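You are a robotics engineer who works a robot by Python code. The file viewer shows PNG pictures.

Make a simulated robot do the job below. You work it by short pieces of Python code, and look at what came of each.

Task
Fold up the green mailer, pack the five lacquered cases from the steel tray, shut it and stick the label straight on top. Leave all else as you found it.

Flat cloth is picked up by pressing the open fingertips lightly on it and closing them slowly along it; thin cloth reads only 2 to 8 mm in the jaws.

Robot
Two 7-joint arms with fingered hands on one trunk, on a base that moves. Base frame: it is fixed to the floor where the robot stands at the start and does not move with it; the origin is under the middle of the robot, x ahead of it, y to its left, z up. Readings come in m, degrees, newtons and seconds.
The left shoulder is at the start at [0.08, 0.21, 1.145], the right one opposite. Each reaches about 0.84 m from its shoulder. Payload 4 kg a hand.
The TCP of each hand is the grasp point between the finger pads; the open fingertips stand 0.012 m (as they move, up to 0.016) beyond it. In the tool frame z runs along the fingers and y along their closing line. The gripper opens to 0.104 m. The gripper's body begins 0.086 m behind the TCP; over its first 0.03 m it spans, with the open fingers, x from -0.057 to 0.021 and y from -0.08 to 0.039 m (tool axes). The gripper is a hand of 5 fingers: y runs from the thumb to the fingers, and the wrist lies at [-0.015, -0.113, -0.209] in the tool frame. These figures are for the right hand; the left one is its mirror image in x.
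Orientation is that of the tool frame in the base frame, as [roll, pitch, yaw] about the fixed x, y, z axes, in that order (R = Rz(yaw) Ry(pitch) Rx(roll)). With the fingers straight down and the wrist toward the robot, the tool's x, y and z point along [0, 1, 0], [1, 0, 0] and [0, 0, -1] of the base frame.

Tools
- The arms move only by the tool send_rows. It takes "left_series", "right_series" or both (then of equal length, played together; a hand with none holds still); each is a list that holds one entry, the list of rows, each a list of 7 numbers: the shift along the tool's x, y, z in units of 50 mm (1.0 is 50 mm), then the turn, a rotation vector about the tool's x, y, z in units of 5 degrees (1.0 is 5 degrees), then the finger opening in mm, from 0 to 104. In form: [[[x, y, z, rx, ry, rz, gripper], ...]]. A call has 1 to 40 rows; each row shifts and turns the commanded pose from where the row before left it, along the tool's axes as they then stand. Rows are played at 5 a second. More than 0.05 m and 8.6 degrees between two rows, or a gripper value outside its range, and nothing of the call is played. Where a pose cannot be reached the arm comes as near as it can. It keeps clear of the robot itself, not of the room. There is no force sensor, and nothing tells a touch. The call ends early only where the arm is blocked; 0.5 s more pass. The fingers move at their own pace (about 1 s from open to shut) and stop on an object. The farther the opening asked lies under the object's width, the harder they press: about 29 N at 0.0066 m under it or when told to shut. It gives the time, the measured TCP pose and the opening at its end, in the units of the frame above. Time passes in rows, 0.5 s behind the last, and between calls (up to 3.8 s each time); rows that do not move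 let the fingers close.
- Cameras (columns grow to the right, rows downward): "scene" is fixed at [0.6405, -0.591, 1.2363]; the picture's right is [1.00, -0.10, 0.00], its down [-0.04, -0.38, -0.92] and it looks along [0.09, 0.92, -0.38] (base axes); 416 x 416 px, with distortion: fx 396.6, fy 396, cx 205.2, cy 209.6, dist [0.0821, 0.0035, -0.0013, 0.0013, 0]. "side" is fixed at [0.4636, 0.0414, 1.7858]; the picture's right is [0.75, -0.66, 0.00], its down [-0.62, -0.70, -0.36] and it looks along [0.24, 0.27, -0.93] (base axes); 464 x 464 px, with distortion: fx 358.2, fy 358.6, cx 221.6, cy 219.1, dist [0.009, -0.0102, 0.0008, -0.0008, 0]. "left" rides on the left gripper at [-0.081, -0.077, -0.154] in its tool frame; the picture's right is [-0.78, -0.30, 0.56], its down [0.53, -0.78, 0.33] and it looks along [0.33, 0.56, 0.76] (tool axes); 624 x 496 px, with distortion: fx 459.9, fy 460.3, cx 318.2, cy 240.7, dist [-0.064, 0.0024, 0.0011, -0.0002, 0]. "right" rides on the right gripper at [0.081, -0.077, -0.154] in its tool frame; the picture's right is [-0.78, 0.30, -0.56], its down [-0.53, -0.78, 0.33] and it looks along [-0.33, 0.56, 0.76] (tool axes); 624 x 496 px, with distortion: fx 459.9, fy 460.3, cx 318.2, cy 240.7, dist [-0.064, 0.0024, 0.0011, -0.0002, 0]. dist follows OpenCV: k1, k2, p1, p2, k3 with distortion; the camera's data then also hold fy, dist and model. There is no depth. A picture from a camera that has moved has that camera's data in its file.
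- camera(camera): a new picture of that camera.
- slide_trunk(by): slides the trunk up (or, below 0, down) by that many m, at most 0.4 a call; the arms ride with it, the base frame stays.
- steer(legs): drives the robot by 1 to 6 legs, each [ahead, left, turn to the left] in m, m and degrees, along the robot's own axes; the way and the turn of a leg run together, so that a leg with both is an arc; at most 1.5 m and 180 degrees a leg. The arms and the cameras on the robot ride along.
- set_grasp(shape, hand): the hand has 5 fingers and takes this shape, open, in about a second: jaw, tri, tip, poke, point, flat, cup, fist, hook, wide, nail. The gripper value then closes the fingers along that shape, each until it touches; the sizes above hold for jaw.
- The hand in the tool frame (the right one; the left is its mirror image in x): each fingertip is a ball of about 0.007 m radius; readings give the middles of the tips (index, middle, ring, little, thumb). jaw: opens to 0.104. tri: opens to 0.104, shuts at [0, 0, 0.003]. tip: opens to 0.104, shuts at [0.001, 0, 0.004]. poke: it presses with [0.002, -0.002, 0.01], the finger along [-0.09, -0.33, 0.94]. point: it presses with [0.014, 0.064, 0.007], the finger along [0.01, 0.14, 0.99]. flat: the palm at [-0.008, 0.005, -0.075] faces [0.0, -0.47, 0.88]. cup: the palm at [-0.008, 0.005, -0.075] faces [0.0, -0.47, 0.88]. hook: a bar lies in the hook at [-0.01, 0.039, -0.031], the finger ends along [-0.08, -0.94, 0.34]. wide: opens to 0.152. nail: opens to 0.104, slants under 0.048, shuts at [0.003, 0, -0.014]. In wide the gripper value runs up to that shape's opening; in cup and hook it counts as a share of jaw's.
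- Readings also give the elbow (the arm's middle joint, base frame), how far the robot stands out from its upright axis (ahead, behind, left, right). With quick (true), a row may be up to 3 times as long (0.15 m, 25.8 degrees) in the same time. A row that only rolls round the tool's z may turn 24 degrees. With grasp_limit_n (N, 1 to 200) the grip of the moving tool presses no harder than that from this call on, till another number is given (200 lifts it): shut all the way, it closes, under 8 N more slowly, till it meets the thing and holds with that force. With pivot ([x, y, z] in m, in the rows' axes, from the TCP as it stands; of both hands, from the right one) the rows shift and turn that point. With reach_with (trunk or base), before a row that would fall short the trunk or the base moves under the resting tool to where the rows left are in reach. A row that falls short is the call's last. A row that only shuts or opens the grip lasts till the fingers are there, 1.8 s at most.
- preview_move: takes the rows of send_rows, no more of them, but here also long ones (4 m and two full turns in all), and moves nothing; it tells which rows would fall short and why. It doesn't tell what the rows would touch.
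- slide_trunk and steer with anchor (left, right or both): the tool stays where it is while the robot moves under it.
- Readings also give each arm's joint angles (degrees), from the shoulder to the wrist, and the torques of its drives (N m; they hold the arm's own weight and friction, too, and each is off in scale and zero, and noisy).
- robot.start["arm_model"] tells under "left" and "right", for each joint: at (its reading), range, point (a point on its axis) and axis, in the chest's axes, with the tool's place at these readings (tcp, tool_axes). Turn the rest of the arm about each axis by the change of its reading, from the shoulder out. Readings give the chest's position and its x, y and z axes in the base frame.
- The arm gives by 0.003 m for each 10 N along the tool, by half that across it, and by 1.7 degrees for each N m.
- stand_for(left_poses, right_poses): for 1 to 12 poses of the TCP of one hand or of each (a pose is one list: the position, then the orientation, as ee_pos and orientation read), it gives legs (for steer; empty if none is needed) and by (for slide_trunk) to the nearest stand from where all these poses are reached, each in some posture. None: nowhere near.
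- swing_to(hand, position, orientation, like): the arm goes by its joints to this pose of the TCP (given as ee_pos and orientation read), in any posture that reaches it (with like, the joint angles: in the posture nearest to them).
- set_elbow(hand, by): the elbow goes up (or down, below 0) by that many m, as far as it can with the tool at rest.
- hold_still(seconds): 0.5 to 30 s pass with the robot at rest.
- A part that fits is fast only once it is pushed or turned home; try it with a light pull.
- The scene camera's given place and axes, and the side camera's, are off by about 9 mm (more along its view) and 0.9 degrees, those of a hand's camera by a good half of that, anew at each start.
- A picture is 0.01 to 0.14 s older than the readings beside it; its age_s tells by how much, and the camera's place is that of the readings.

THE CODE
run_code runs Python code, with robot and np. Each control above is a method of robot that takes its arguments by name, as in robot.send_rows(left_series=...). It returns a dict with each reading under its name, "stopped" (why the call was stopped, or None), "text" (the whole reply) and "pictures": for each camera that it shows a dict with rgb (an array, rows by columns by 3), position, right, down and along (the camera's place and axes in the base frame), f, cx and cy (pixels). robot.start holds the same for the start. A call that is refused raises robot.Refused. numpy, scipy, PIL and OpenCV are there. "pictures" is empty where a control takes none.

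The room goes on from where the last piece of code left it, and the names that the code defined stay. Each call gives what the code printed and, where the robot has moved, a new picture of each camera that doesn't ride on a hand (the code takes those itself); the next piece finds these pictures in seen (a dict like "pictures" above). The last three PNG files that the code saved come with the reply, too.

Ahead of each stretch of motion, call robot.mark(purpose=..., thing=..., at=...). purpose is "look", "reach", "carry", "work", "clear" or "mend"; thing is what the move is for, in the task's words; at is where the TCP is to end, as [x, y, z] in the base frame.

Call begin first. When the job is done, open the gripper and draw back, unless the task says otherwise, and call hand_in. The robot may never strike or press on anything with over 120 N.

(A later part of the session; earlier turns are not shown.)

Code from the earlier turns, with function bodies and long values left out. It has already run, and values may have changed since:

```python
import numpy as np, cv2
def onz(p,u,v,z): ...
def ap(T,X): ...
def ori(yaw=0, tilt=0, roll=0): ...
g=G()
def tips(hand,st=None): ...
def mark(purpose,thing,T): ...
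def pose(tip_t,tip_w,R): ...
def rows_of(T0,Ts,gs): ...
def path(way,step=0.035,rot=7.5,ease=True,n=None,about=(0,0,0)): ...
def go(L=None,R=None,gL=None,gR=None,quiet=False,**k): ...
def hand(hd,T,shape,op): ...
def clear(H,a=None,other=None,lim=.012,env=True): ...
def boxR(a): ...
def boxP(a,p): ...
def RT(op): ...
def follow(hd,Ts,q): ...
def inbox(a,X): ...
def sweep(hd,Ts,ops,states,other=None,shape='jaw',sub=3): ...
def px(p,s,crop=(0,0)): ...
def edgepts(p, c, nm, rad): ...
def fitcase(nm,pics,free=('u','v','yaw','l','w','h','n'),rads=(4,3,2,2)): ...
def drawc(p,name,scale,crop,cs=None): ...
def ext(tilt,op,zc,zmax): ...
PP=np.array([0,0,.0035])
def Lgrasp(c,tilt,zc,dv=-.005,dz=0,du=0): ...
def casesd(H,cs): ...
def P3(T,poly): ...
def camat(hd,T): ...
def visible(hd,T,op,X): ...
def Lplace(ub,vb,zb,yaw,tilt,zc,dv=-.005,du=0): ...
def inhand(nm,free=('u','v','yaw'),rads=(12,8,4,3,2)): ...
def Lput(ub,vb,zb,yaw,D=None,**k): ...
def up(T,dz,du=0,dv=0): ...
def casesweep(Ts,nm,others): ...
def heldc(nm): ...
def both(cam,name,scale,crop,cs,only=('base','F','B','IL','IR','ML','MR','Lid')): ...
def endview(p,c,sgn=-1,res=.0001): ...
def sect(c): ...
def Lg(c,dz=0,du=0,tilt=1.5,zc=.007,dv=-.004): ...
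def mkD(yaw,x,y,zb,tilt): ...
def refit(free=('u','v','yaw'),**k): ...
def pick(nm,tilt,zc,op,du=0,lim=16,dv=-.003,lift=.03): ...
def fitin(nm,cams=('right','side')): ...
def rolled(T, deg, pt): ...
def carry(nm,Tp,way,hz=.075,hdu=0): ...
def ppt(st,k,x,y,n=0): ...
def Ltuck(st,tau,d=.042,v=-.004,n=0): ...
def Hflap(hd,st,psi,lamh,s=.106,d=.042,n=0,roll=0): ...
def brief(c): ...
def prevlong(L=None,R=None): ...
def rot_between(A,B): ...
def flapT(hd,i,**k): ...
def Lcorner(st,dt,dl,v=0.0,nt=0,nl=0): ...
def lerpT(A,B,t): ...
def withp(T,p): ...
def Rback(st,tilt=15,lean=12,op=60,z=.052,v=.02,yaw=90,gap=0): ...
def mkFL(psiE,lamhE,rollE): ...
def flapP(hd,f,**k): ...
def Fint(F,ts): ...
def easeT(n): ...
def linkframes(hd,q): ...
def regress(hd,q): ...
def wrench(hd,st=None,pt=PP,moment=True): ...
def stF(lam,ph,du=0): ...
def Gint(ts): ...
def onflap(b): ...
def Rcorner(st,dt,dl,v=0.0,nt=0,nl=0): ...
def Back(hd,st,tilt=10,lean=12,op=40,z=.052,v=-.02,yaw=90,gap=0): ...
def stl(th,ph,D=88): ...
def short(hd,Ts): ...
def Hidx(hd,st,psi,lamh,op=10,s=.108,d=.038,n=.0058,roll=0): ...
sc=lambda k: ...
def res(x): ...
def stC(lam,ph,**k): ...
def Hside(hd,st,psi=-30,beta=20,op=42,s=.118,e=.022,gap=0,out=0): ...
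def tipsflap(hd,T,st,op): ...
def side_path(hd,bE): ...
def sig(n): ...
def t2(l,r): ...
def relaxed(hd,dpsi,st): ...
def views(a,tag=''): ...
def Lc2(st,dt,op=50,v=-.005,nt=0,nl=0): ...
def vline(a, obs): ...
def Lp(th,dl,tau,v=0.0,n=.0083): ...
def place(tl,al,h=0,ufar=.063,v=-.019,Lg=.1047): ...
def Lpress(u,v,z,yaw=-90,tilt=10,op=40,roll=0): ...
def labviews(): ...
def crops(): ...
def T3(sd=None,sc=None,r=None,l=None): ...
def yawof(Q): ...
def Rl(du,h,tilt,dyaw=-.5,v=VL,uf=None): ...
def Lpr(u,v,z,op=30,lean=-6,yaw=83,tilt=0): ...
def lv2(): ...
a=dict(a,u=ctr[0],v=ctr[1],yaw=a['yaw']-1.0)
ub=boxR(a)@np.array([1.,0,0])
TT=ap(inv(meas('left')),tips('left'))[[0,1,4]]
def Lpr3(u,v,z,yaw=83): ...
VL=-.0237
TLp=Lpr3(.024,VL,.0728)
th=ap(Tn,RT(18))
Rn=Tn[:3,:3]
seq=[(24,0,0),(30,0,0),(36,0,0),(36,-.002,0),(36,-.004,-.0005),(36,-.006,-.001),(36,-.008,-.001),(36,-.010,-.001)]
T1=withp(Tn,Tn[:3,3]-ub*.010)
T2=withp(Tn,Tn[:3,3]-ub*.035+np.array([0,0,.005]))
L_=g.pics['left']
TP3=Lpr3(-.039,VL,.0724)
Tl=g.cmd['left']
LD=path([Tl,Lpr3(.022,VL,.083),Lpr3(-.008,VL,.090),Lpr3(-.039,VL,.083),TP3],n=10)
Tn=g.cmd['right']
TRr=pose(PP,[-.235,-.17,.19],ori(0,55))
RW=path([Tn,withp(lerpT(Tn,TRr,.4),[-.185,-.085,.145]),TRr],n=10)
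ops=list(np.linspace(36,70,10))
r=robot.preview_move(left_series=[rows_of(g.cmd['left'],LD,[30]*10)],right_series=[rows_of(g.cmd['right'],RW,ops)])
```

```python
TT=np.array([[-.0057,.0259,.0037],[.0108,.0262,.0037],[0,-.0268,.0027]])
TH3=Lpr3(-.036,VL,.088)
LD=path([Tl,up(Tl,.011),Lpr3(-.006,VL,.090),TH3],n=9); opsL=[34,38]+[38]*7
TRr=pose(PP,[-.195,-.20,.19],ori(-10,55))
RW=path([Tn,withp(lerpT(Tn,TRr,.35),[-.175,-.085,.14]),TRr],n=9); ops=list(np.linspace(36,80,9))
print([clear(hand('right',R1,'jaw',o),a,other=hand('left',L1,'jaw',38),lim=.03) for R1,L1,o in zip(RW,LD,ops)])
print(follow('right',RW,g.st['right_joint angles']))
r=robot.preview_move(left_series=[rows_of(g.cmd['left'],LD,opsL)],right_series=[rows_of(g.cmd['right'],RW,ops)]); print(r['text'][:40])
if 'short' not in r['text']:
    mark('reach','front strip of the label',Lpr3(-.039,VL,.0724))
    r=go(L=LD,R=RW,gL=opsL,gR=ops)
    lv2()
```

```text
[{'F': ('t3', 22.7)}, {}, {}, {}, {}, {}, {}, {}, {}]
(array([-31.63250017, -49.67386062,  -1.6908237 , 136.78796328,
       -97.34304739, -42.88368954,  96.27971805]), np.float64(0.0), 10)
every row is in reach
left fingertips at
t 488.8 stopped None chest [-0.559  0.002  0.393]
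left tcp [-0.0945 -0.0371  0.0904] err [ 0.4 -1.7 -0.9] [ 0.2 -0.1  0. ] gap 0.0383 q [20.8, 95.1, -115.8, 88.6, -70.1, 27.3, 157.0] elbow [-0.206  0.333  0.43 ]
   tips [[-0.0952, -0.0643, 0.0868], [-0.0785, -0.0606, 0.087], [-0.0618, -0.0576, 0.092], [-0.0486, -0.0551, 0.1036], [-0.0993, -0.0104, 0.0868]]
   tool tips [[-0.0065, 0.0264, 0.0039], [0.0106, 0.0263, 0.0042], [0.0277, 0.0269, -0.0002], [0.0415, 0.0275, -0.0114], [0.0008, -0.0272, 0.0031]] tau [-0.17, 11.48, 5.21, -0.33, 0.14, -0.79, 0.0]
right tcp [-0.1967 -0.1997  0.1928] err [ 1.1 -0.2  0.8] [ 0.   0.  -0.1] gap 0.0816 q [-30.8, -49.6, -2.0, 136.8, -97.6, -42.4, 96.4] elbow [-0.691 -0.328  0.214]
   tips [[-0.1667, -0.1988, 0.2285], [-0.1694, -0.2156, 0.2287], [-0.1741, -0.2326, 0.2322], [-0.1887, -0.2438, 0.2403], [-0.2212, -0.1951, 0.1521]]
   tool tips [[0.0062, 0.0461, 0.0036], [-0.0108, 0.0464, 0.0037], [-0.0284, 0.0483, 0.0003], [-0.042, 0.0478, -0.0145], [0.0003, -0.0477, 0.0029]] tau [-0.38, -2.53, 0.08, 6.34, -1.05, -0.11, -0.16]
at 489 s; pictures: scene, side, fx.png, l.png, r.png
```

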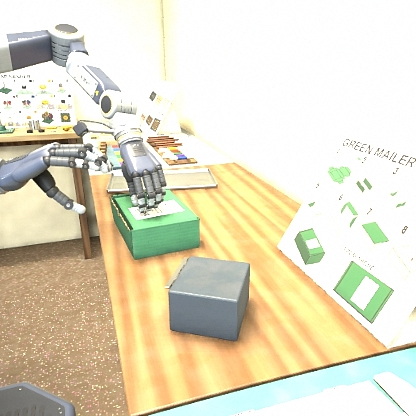

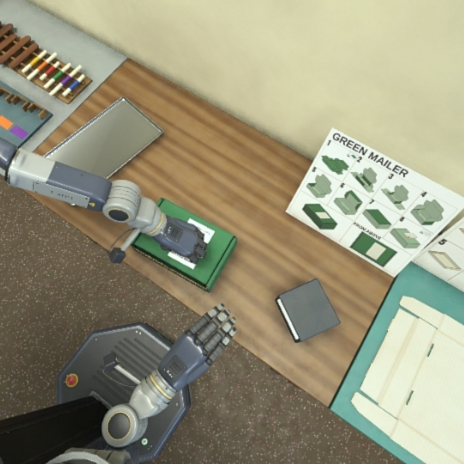

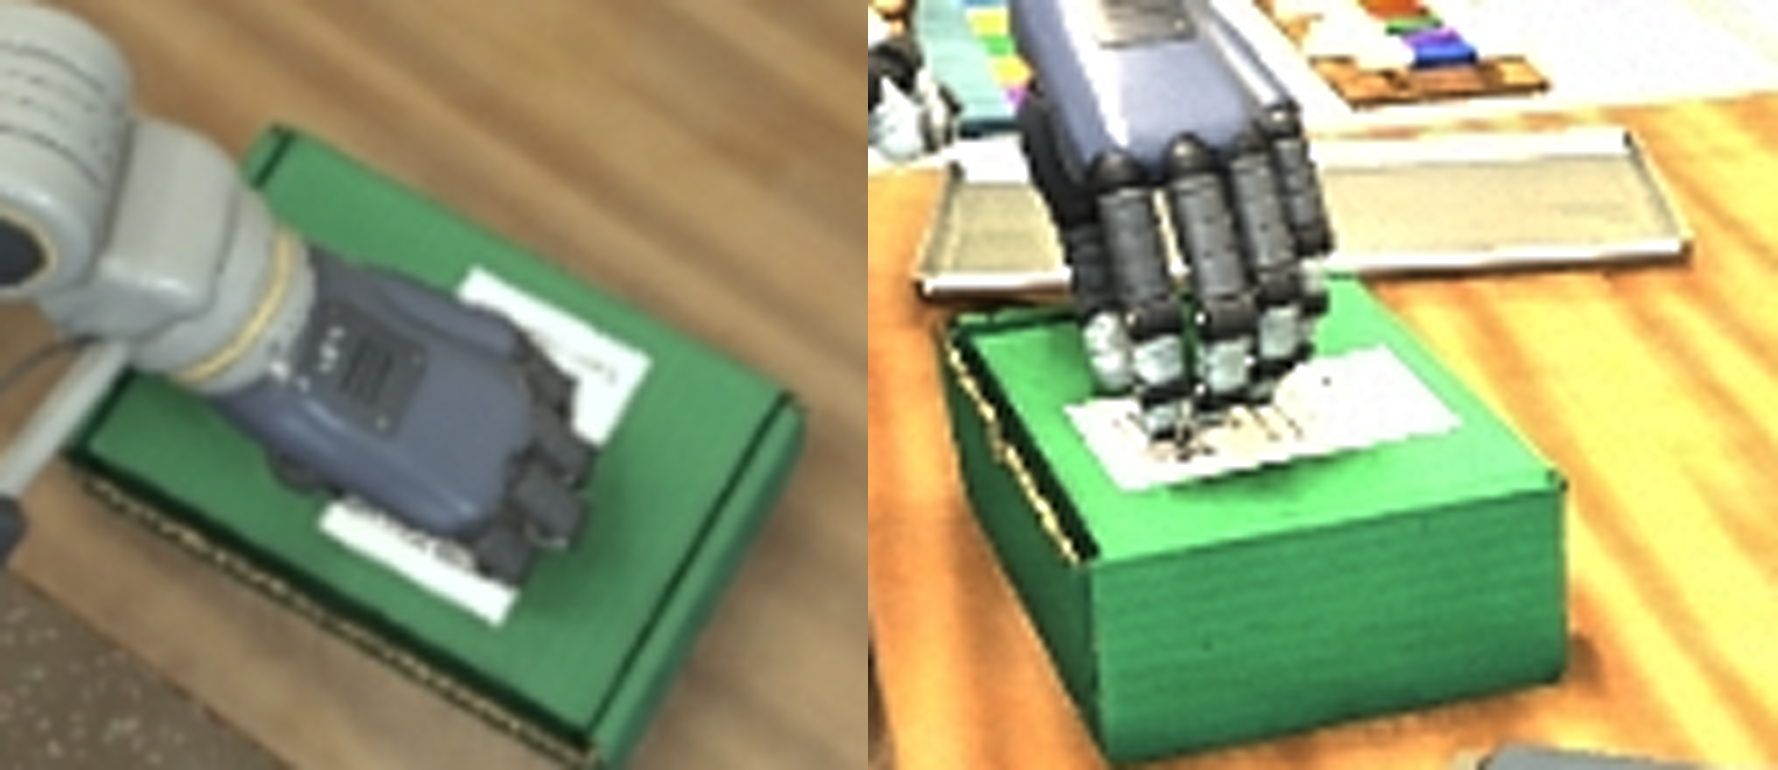

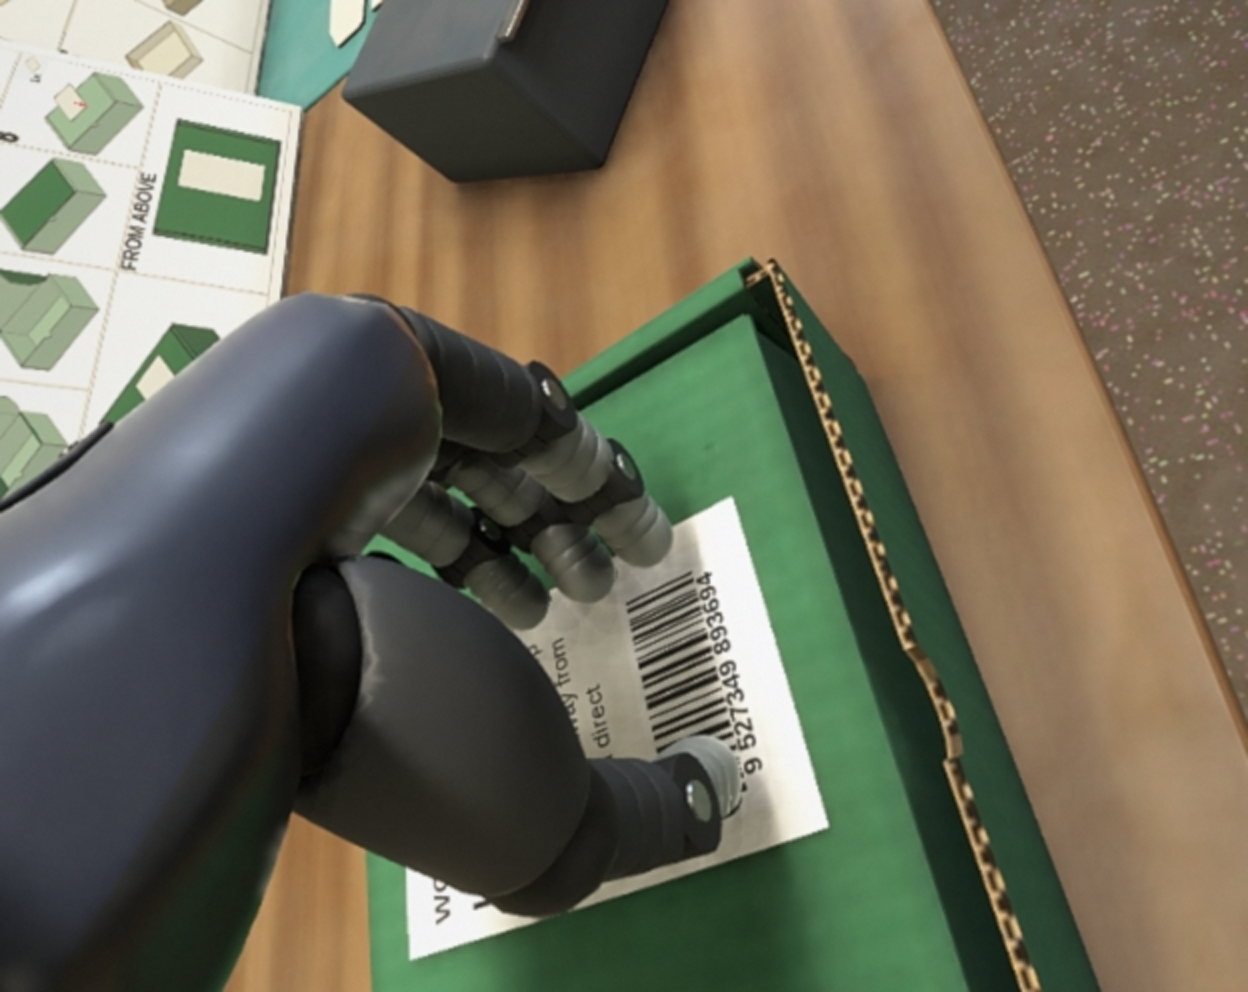

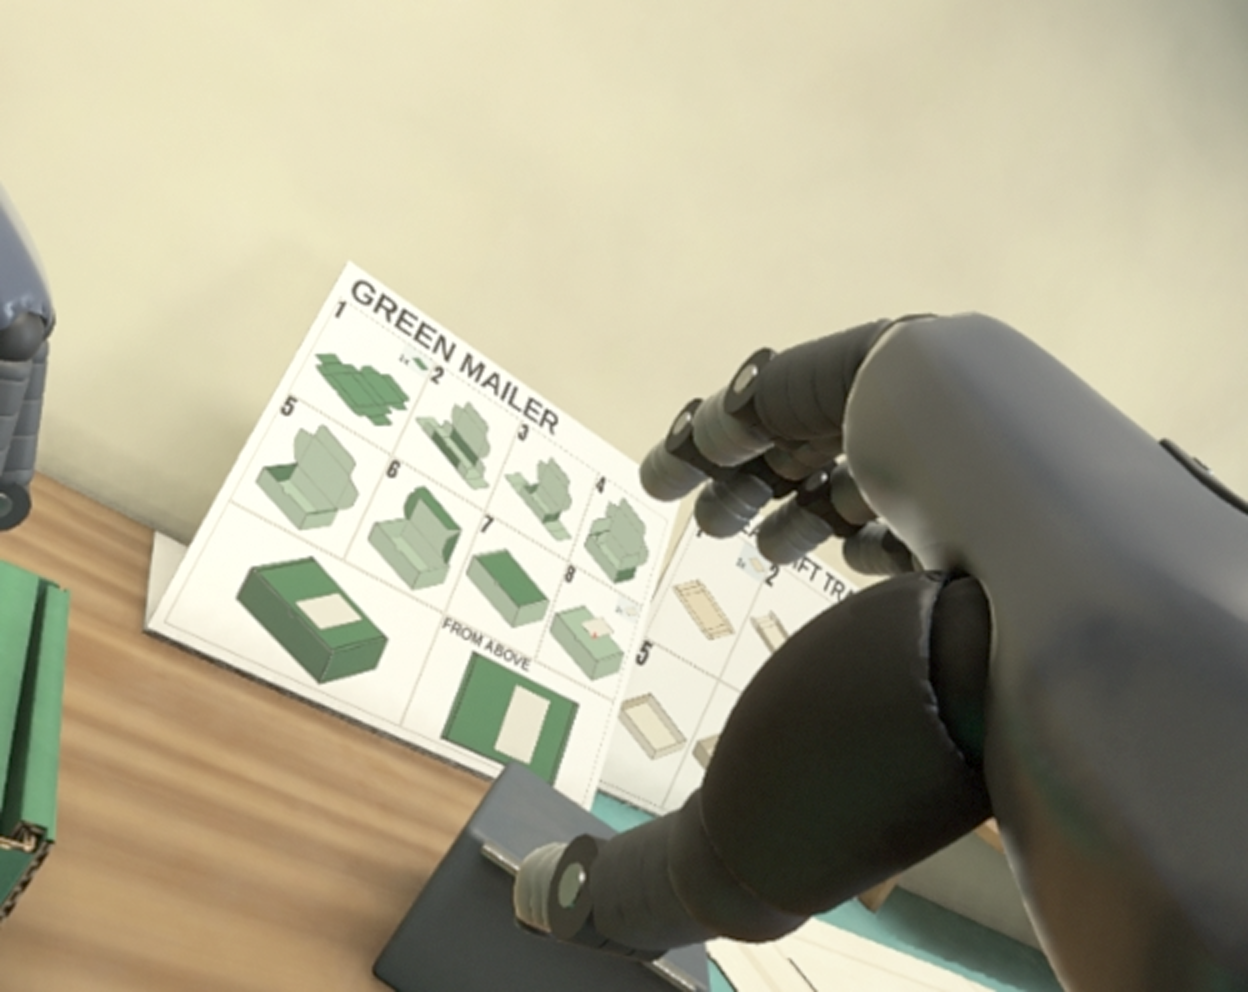

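```python
VW=-.0222
def zc(u): return .0782+(u-.022)*np.tan(np.radians(1.9))
TP3=Lpr3(-.039,VW,zc(-.039)-.0036)
LD=path([g.cmd['left'],TP3],n=4)+[TP3]*2+[Lpr3(u,VW,zc(u)-.003) for u in(-.036,-.031,-.025,-.019)]
print(short('left',LD))
mark('work','label',Lpr3(.04,VW,zc(.04)))
r=go(L=LD,gL=38)
lv2(); print(wrench('left'),inbox(a,tips('left')).round(4))
```

```text
ok
t 491.3 stopped None chest [-0.56   0.003  0.392]
left tcp [-0.0819 -0.0341  0.08  ] err [-3.8 -1.7  2.9] [0.5 0.2 0.2] gap 0.0383 q [20.3, 92.3, -114.8, 84.1, -68.3, 29.5, 152.4] elbow [-0.206  0.333  0.416]
   tips [[-0.0825, -0.0613, 0.0763], [-0.0658, -0.0575, 0.0765], [-0.0491, -0.0544, 0.0813], [-0.0359, -0.052, 0.0929], [-0.0886, -0.009, 0.0764]]
   tool tips [[-0.0065, 0.0264, 0.0039], [0.0106, 0.0263, 0.0042], [0.0277, 0.0269, -0.0002], [0.0415, 0.0275, -0.0114], [-0.0013, -0.026, 0.0032]] tau [1.29, 10.0, 2.39, -2.24, -0.68, -0.55, -0.38]
(array([ 5. , -0.9, -9.8]), array([ 0.14, -0.31,  0.06])) [[-0.0232 -0.0506  0.0763]
 [-0.0062 -0.0484  0.0765]
 [ 0.0107 -0.0468  0.0813]
 [ 0.0241 -0.0456  0.0929]
 [-0.0246  0.002   0.0764]]
at 491 s; pictures: scene, side, fx.png, l.png, r.png
```

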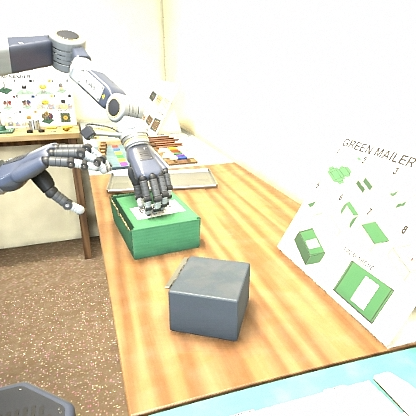

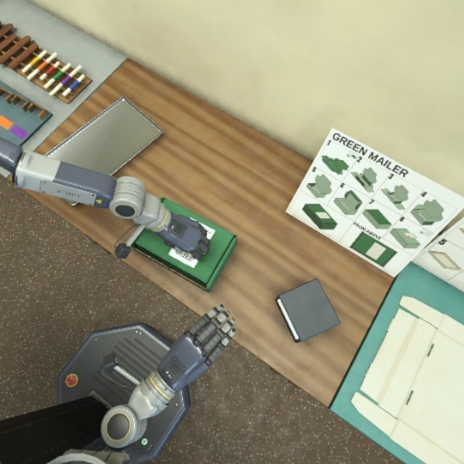

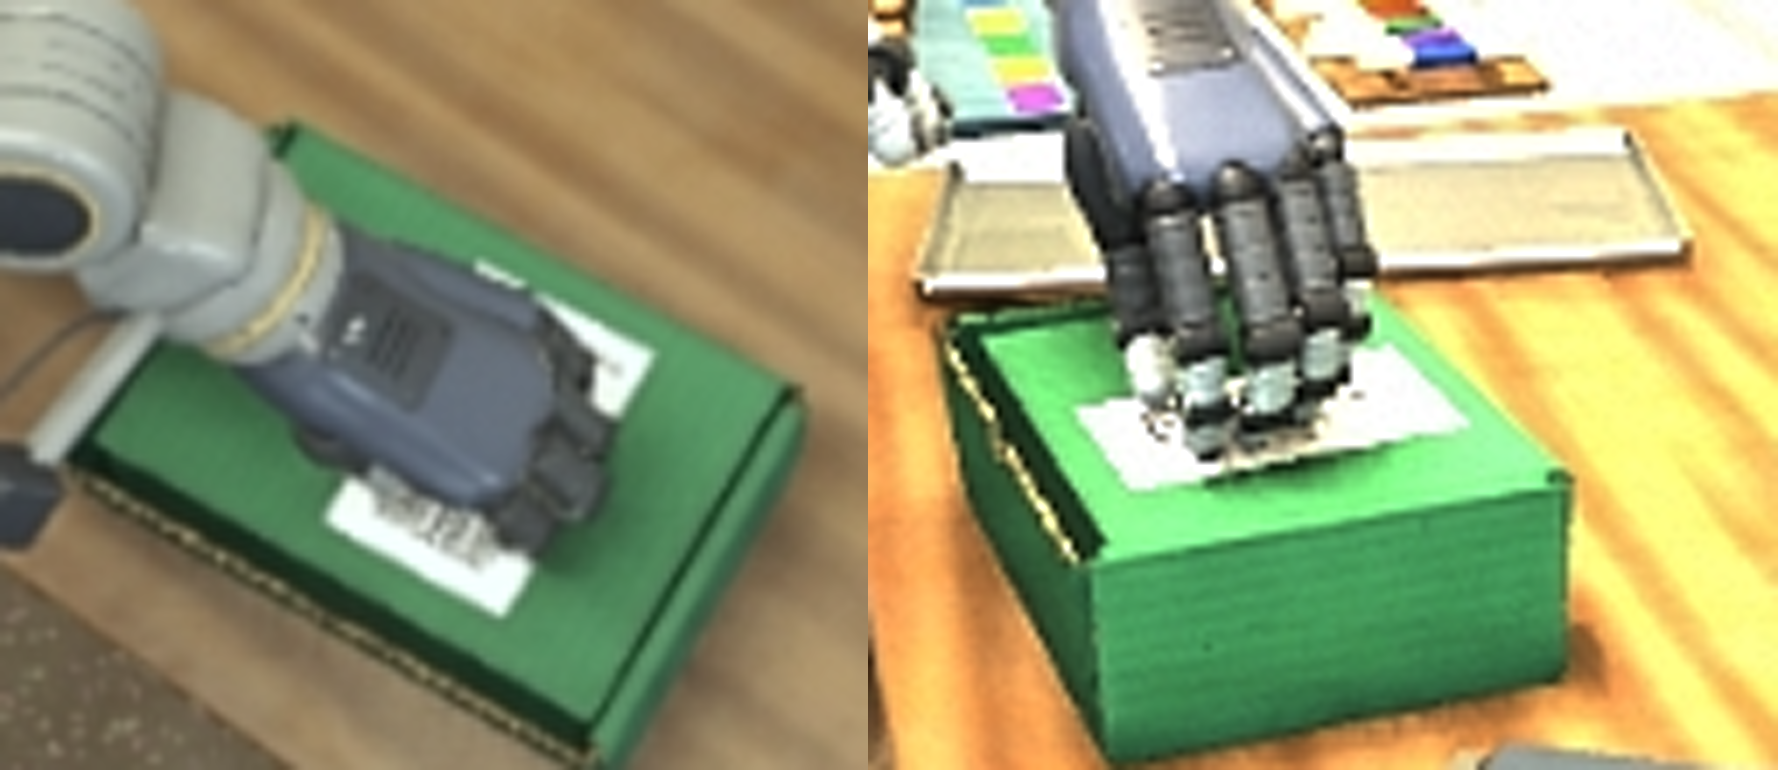

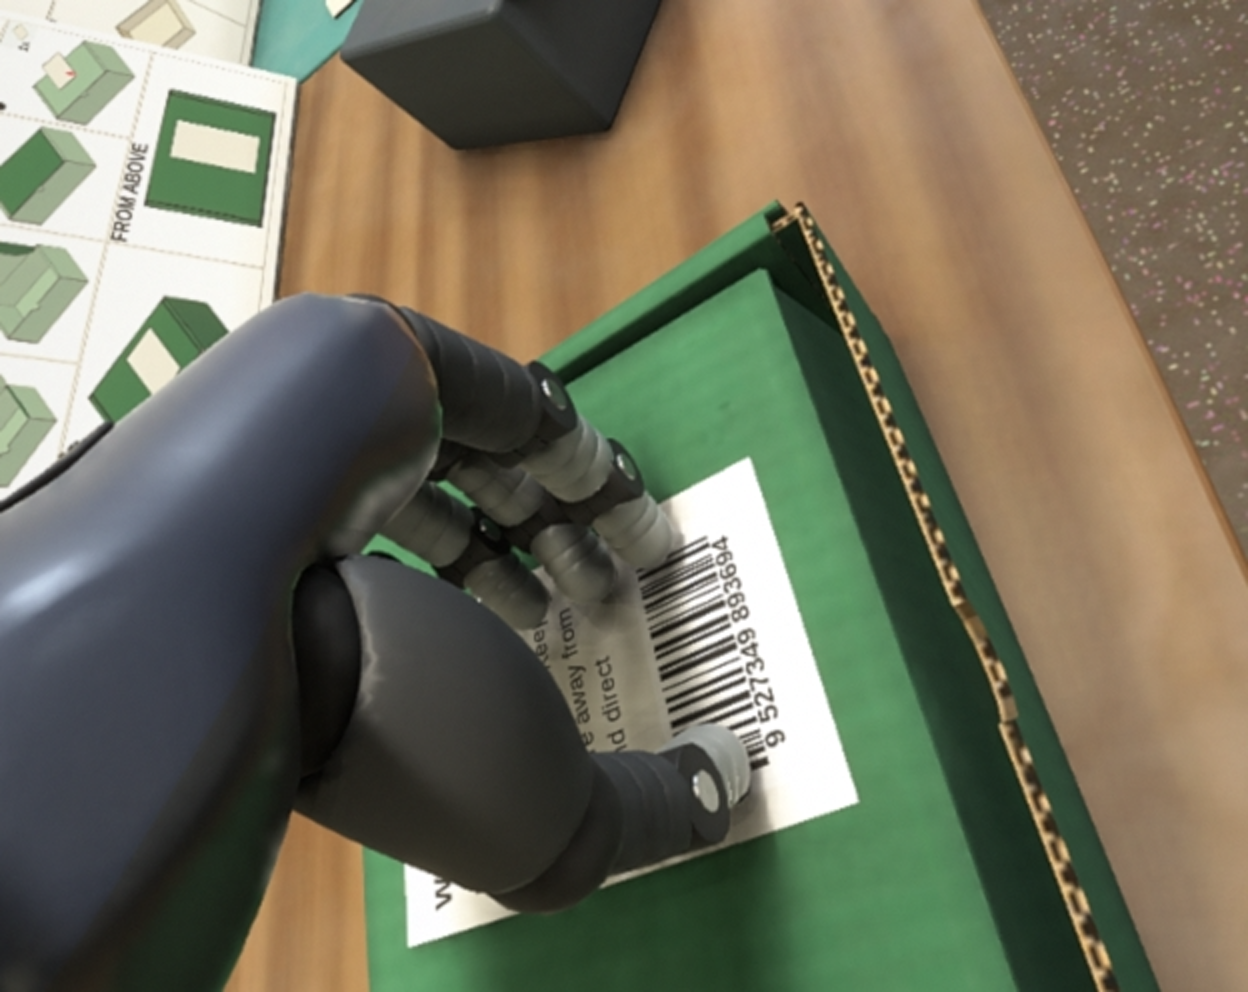

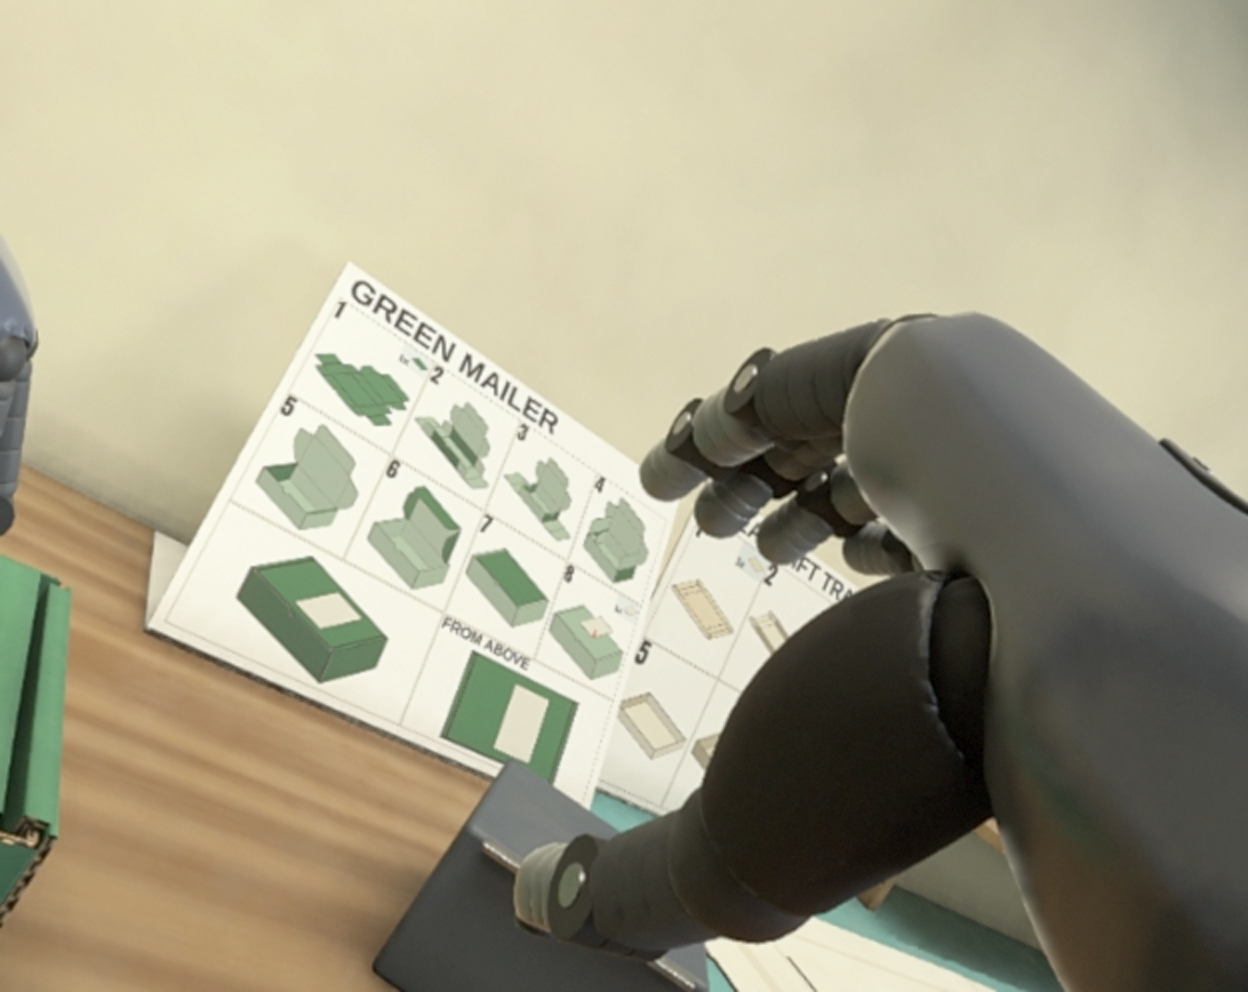

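```python
Tl=g.cmd['left']
TP1=Lpr3(.041,VW,zc(.041)-.0036)
LD=path([Tl,Lpr3(-.021,VW,.083),Lpr3(.01,VW,.089),Lpr3(.041,VW,.085),TP1],n=10)+[TP1]*2+[Lpr3(u,VW,zc(u)-.0024) for u in(.038,.032,.025,.018,.012)]
print(short('left',LD))
mark('work','label',Lpr3(-.025,VW,zc(-.025)))
r=go(L=LD,gL=38)
lv2(); print(wrench('left'),inbox(a,tips('left')).round(4))
```

```text
ok
t 495.0 stopped None chest [-0.56   0.003  0.394]
left tcp [-0.0453 -0.0309  0.0821] err [ 1.9 -1.3  3.3] [ 0.3 -0.5  0. ] gap 0.0379 q [19.5, 89.5, -111.4, 76.3, -64.4, 34.2, 144.0] elbow [-0.202  0.33   0.399]
   tips [[-0.046, -0.0581, 0.0785], [-0.0293, -0.0544, 0.0788], [-0.0126, -0.0513, 0.0839], [0.0005, -0.0489, 0.0956], [-0.0492, -0.0046, 0.0791]]
   tool tips [[-0.0065, 0.0264, 0.0039], [0.0106, 0.0263, 0.0042], [0.0277, 0.0269, -0.0002], [0.0415, 0.0275, -0.0114], [0.0016, -0.0265, 0.0026]] tau [-0.58, 9.43, 2.25, 1.08, 0.36, 0.32, 0.18]
(array([-3.1, -0.6, -7.5]), array([ 0.42, -0.47,  0.54])) [[ 0.0135 -0.0507  0.0785]
 [ 0.0305 -0.0485  0.0788]
 [ 0.0473 -0.047   0.0839]
 [ 0.0606 -0.0457  0.0956]
 [ 0.0151  0.0028  0.0791]]
at 495 s; pictures: scene, side, fx.png, l.png, r.png
```

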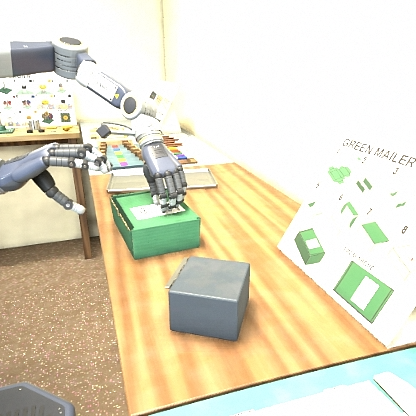

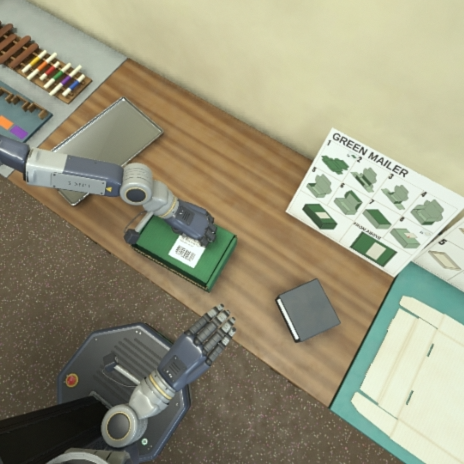

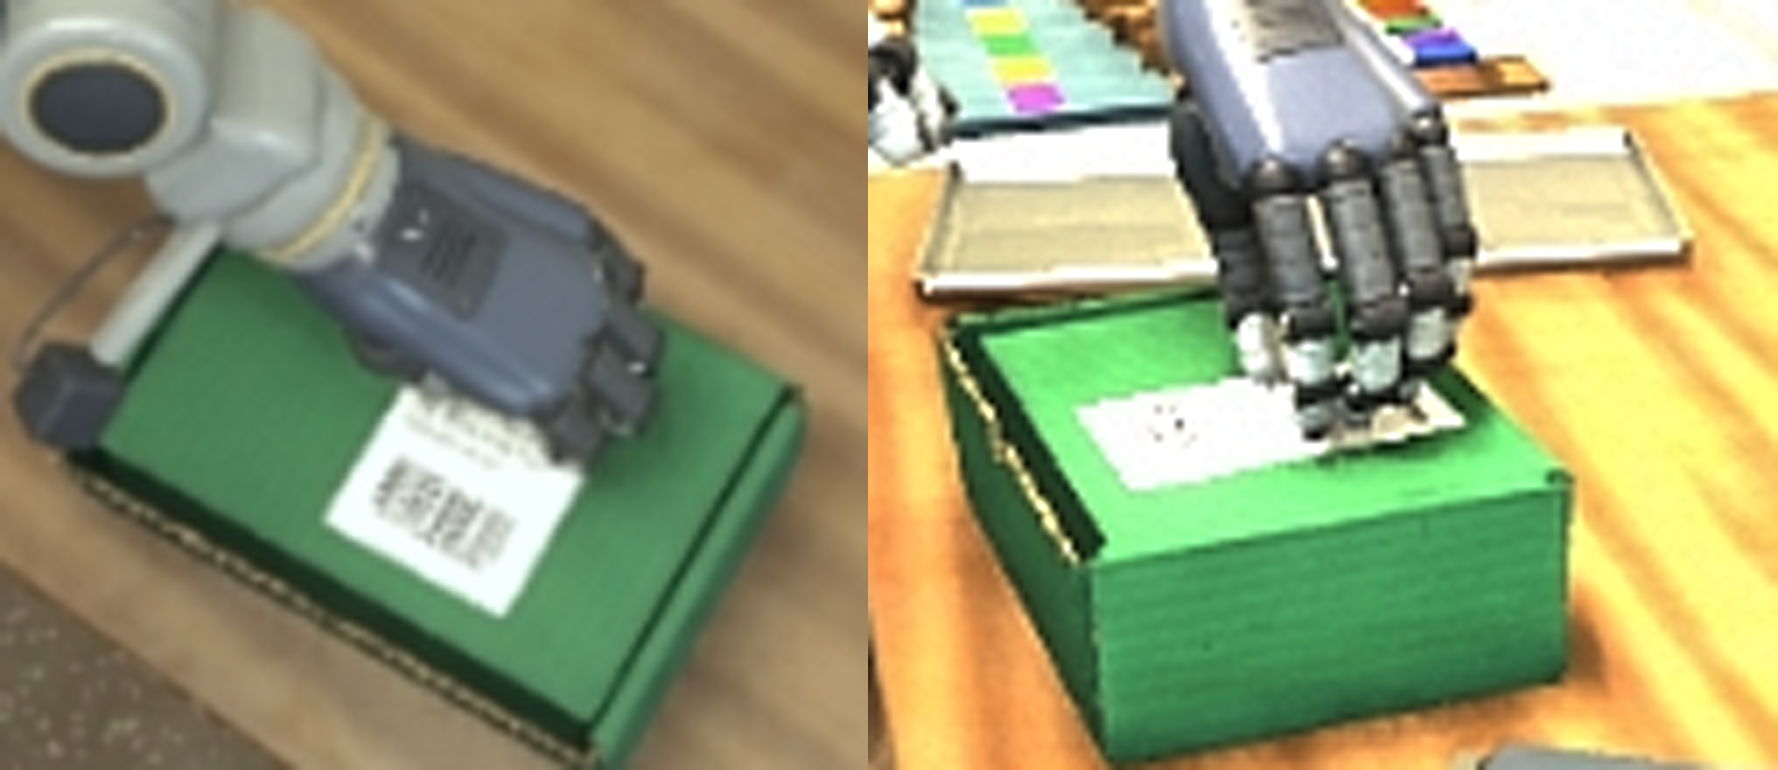

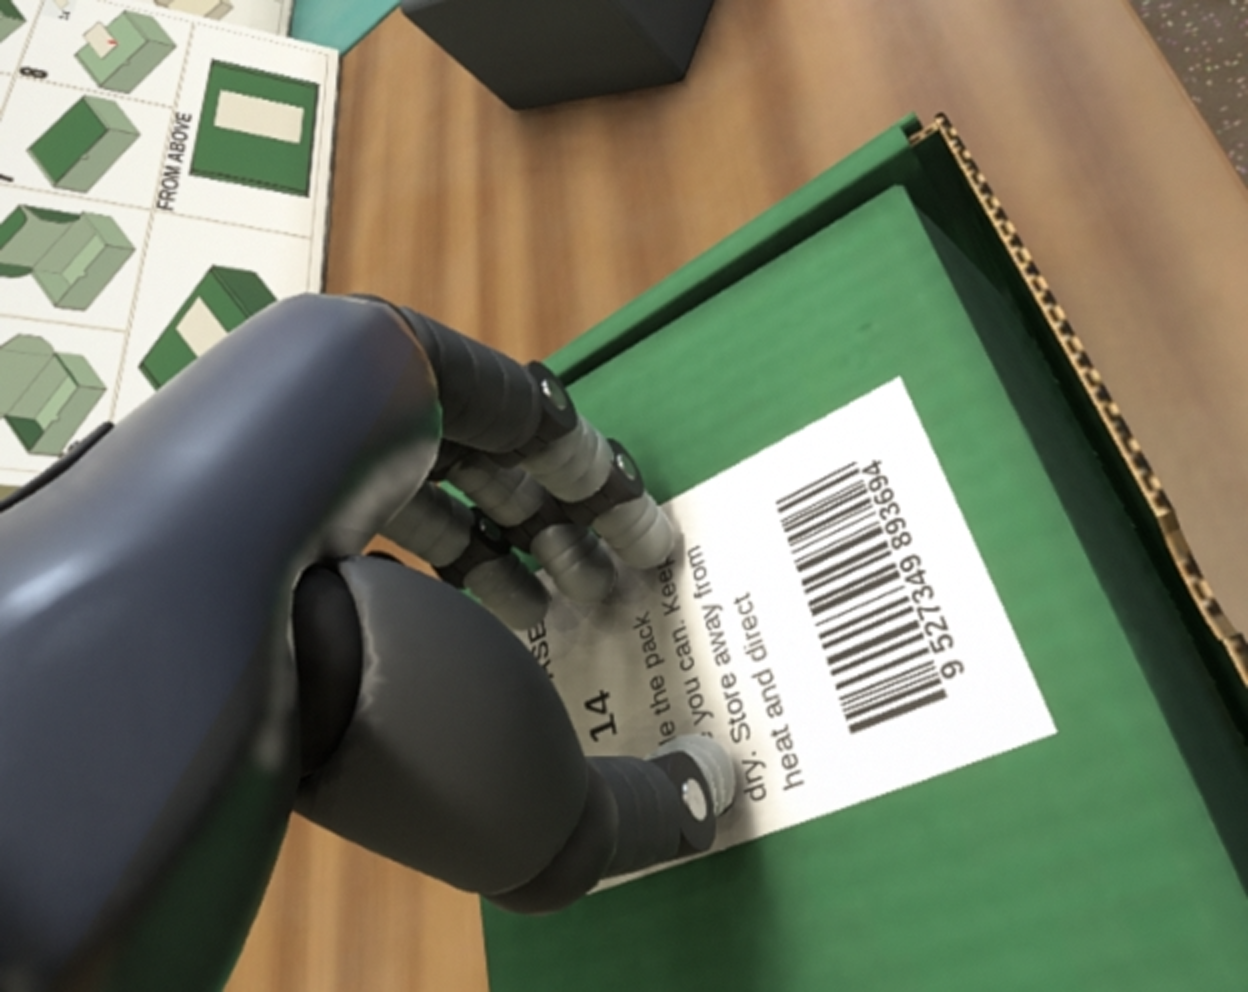

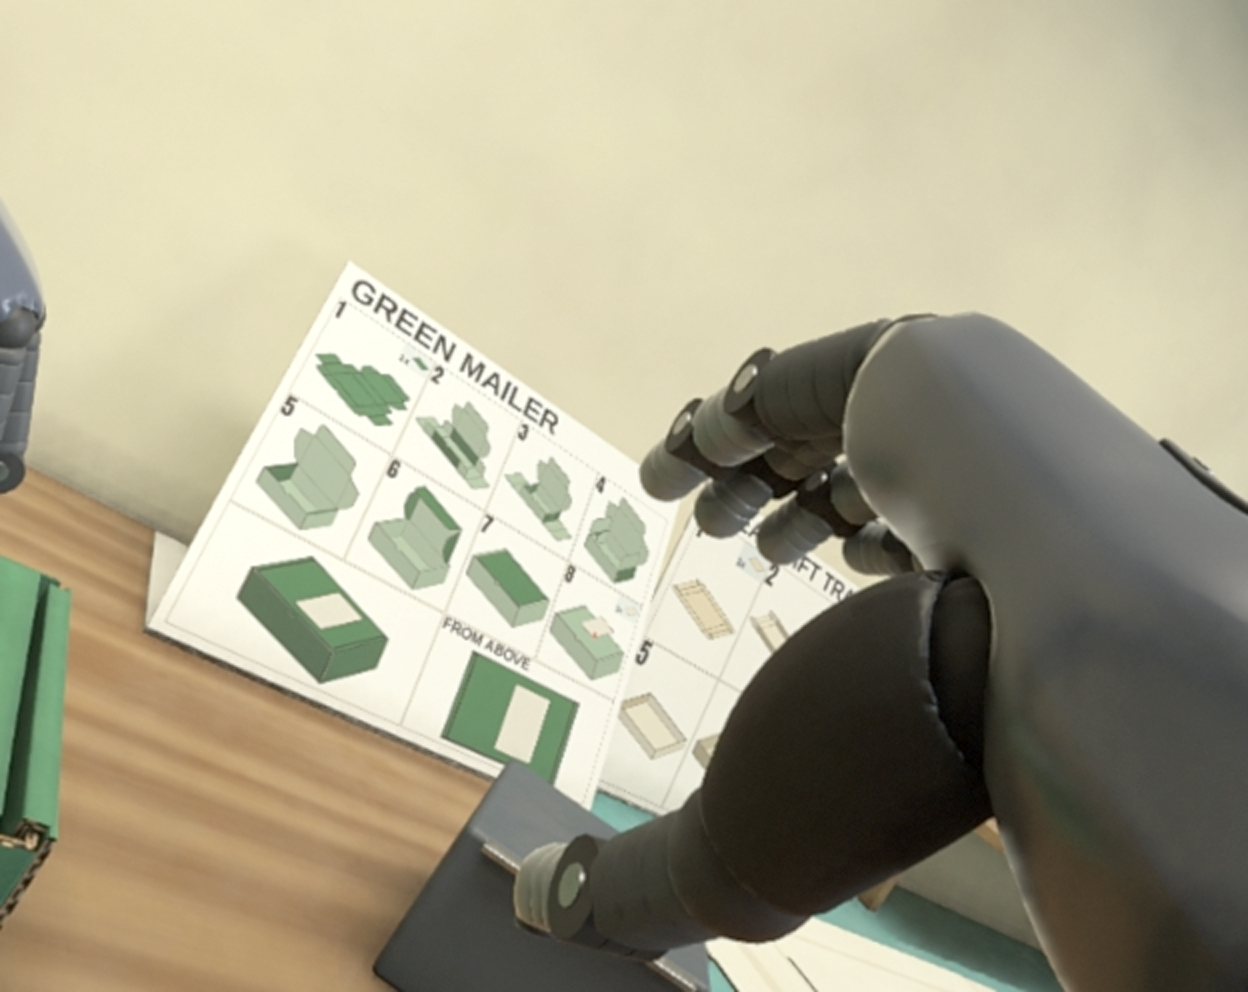

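```python
aq=dict(a,B=90,F=90,Lid=91.5,Tuck=87); an=dict(a,B=83,Lid=98.5,Tuck=80)
W1=[Lpr3(u,VW,zc(u)-.0024) for u in(.005,-.002,-.009,-.016,-.022,-.025)]
TBq=Back('left',aq,tilt=10,lean=10,op=38,v=-.022,yaw=85.3,z=.056)
TBp=withp(TBq,TBq[:3,3]+ub*.022+np.array([0,0,.003]))
LD=W1+path([W1[-1],Lpr3(-.024,VW,.088),withp(lerpT(W1[-1],TBq,.5),boxP(a,[.05,-.012,.112])),withp(lerpT(W1[-1],TBq,.9),boxP(a,[.107,0,.092])),TBp],n=12)
sweep('left',LD[7:],38,an); print(clear(hand('left',TBq,'jaw',38),aq),inbox(a,ap(TBq,TT)).round(4))
def Rfr(u,z=.054,v=0.0,tilt=62): return pose(RT(80),boxP(a,[u,v,z]),boxR(a)@ori(0,tilt))
TFq=Rfr(-.0831); TFp=Rfr(-.102)
Tn=g.cmd['right']; RW=path([Tn,withp(lerpT(Tn,TFp,.6),[-.18,-.07,.135]),TFp],n=12); RW=[Tn]*(len(LD)-12)+RW
print([clear(hand('right',R1,'jaw',80),an,other=hand('left',L1,'jaw',38),lim=.025) for R1,L1 in zip(RW[6:],LD[6:])])
print(clear(hand('right',TFq,'jaw',80),aq,other=hand('left',TBq,'jaw',38),lim=.03))
r=robot.preview_move(left_series=[rows_of(g.cmd['left'],LD+[TBq],[38]*(len(LD)+1))],right_series=[rows_of(g.cmd['right'],RW+[TFq],[80]*(len(LD)+1))]); print(r['text'][:200])
print(follow('right',RW+[TFq],g.st['right_joint angles']),follow('left',LD+[TBq],g.st['left_joint angles']))
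```

```text
{}
{'B': ('t3', 0.4), 'Lid': ('t2', 1.6)} [[ 0.0834 -0.0218  0.057 ]
 [ 0.0997 -0.0208  0.0542]
 [ 0.0834  0.0305  0.0487]]
[{}, {}, {}, {}, {}, {}, {}, {}, {}, {}, {'F': ('t3', 19.5)}, {'F': ('t3', 14.2)}]
{'F': ('t3', -0.0), 'Lid': ('t3', 9.3), 'Tuck': ('t3', 4.8)}
every row is in reach
left fingertips at the last pose, as now bent (base frame): [[0.668, 0.33, 0.877], [0.684, 0.337, 0.874], [0.699, 0.343, 0.875], [0.714, 0.35, 0.884], [0.653, 0.381, 0.868]]
righ
(array([ -43.72954449,  -16.18651173,   -6.79642314,   99.3050727 ,
       -110.62371352,  -47.67396029,  107.67187875]), np.float64(0.0), 10) (array([ 14.88835205,  69.35167083, -81.42040077,  40.30660665,
       -62.84775049,  63.82490159, 114.35951851]), np.float64(0.0), 21)
at 495 s; pictures: scene, side
```

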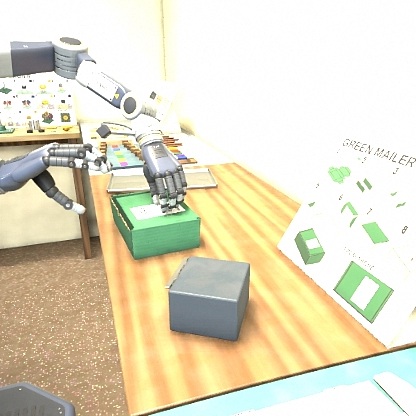

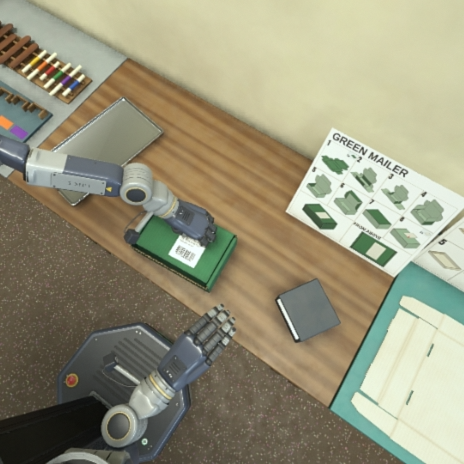

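```python
LD1=LD[:10]; print([inbox(a,T[:3,3])[[0,2]].round(3).tolist() for T in LD1])
mark('work','label',W1[-1])
r=go(L=LD1,gL=38)
lv2()
```

```text
[[0.008, 0.079], [0.001, 0.078], [-0.006, 0.078], [-0.013, 0.078], [-0.019, 0.078], [-0.022, 0.078], [-0.022, 0.086], [-0.019, 0.095], [-0.006, 0.102], [0.013, 0.108]]
t 497.5 stopped None chest [-0.558  0.003  0.394]
left tcp [-0.0495 -0.0257  0.1063] err [-0.4 -0.5 -1.5] [-0.1 -0.  -0.2] gap 0.0373 q [23.0, 88.9, -106.5, 76.7, -59.8, 39.4, 139.8] elbow [-0.211  0.344  0.394]
   tips [[-0.0506, -0.0531, 0.1043], [-0.0339, -0.0496, 0.1034], [-0.017, -0.0465, 0.1074], [-0.0031, -0.0436, 0.1182], [-0.0544, -0.0006, 0.1014]]
   tool tips [[-0.0065, 0.0264, 0.0039], [0.0106, 0.0263, 0.0042], [0.0277, 0.0269, -0.0002], [0.0415, 0.0275, -0.0114], [0.0003, -0.0258, 0.0033]] tau [-0.62, 12.33, 5.56, 0.04, 0.4, -0.63, 0.01]
at 497 s; pictures: scene, side, fx.png, l.png, r.png
```

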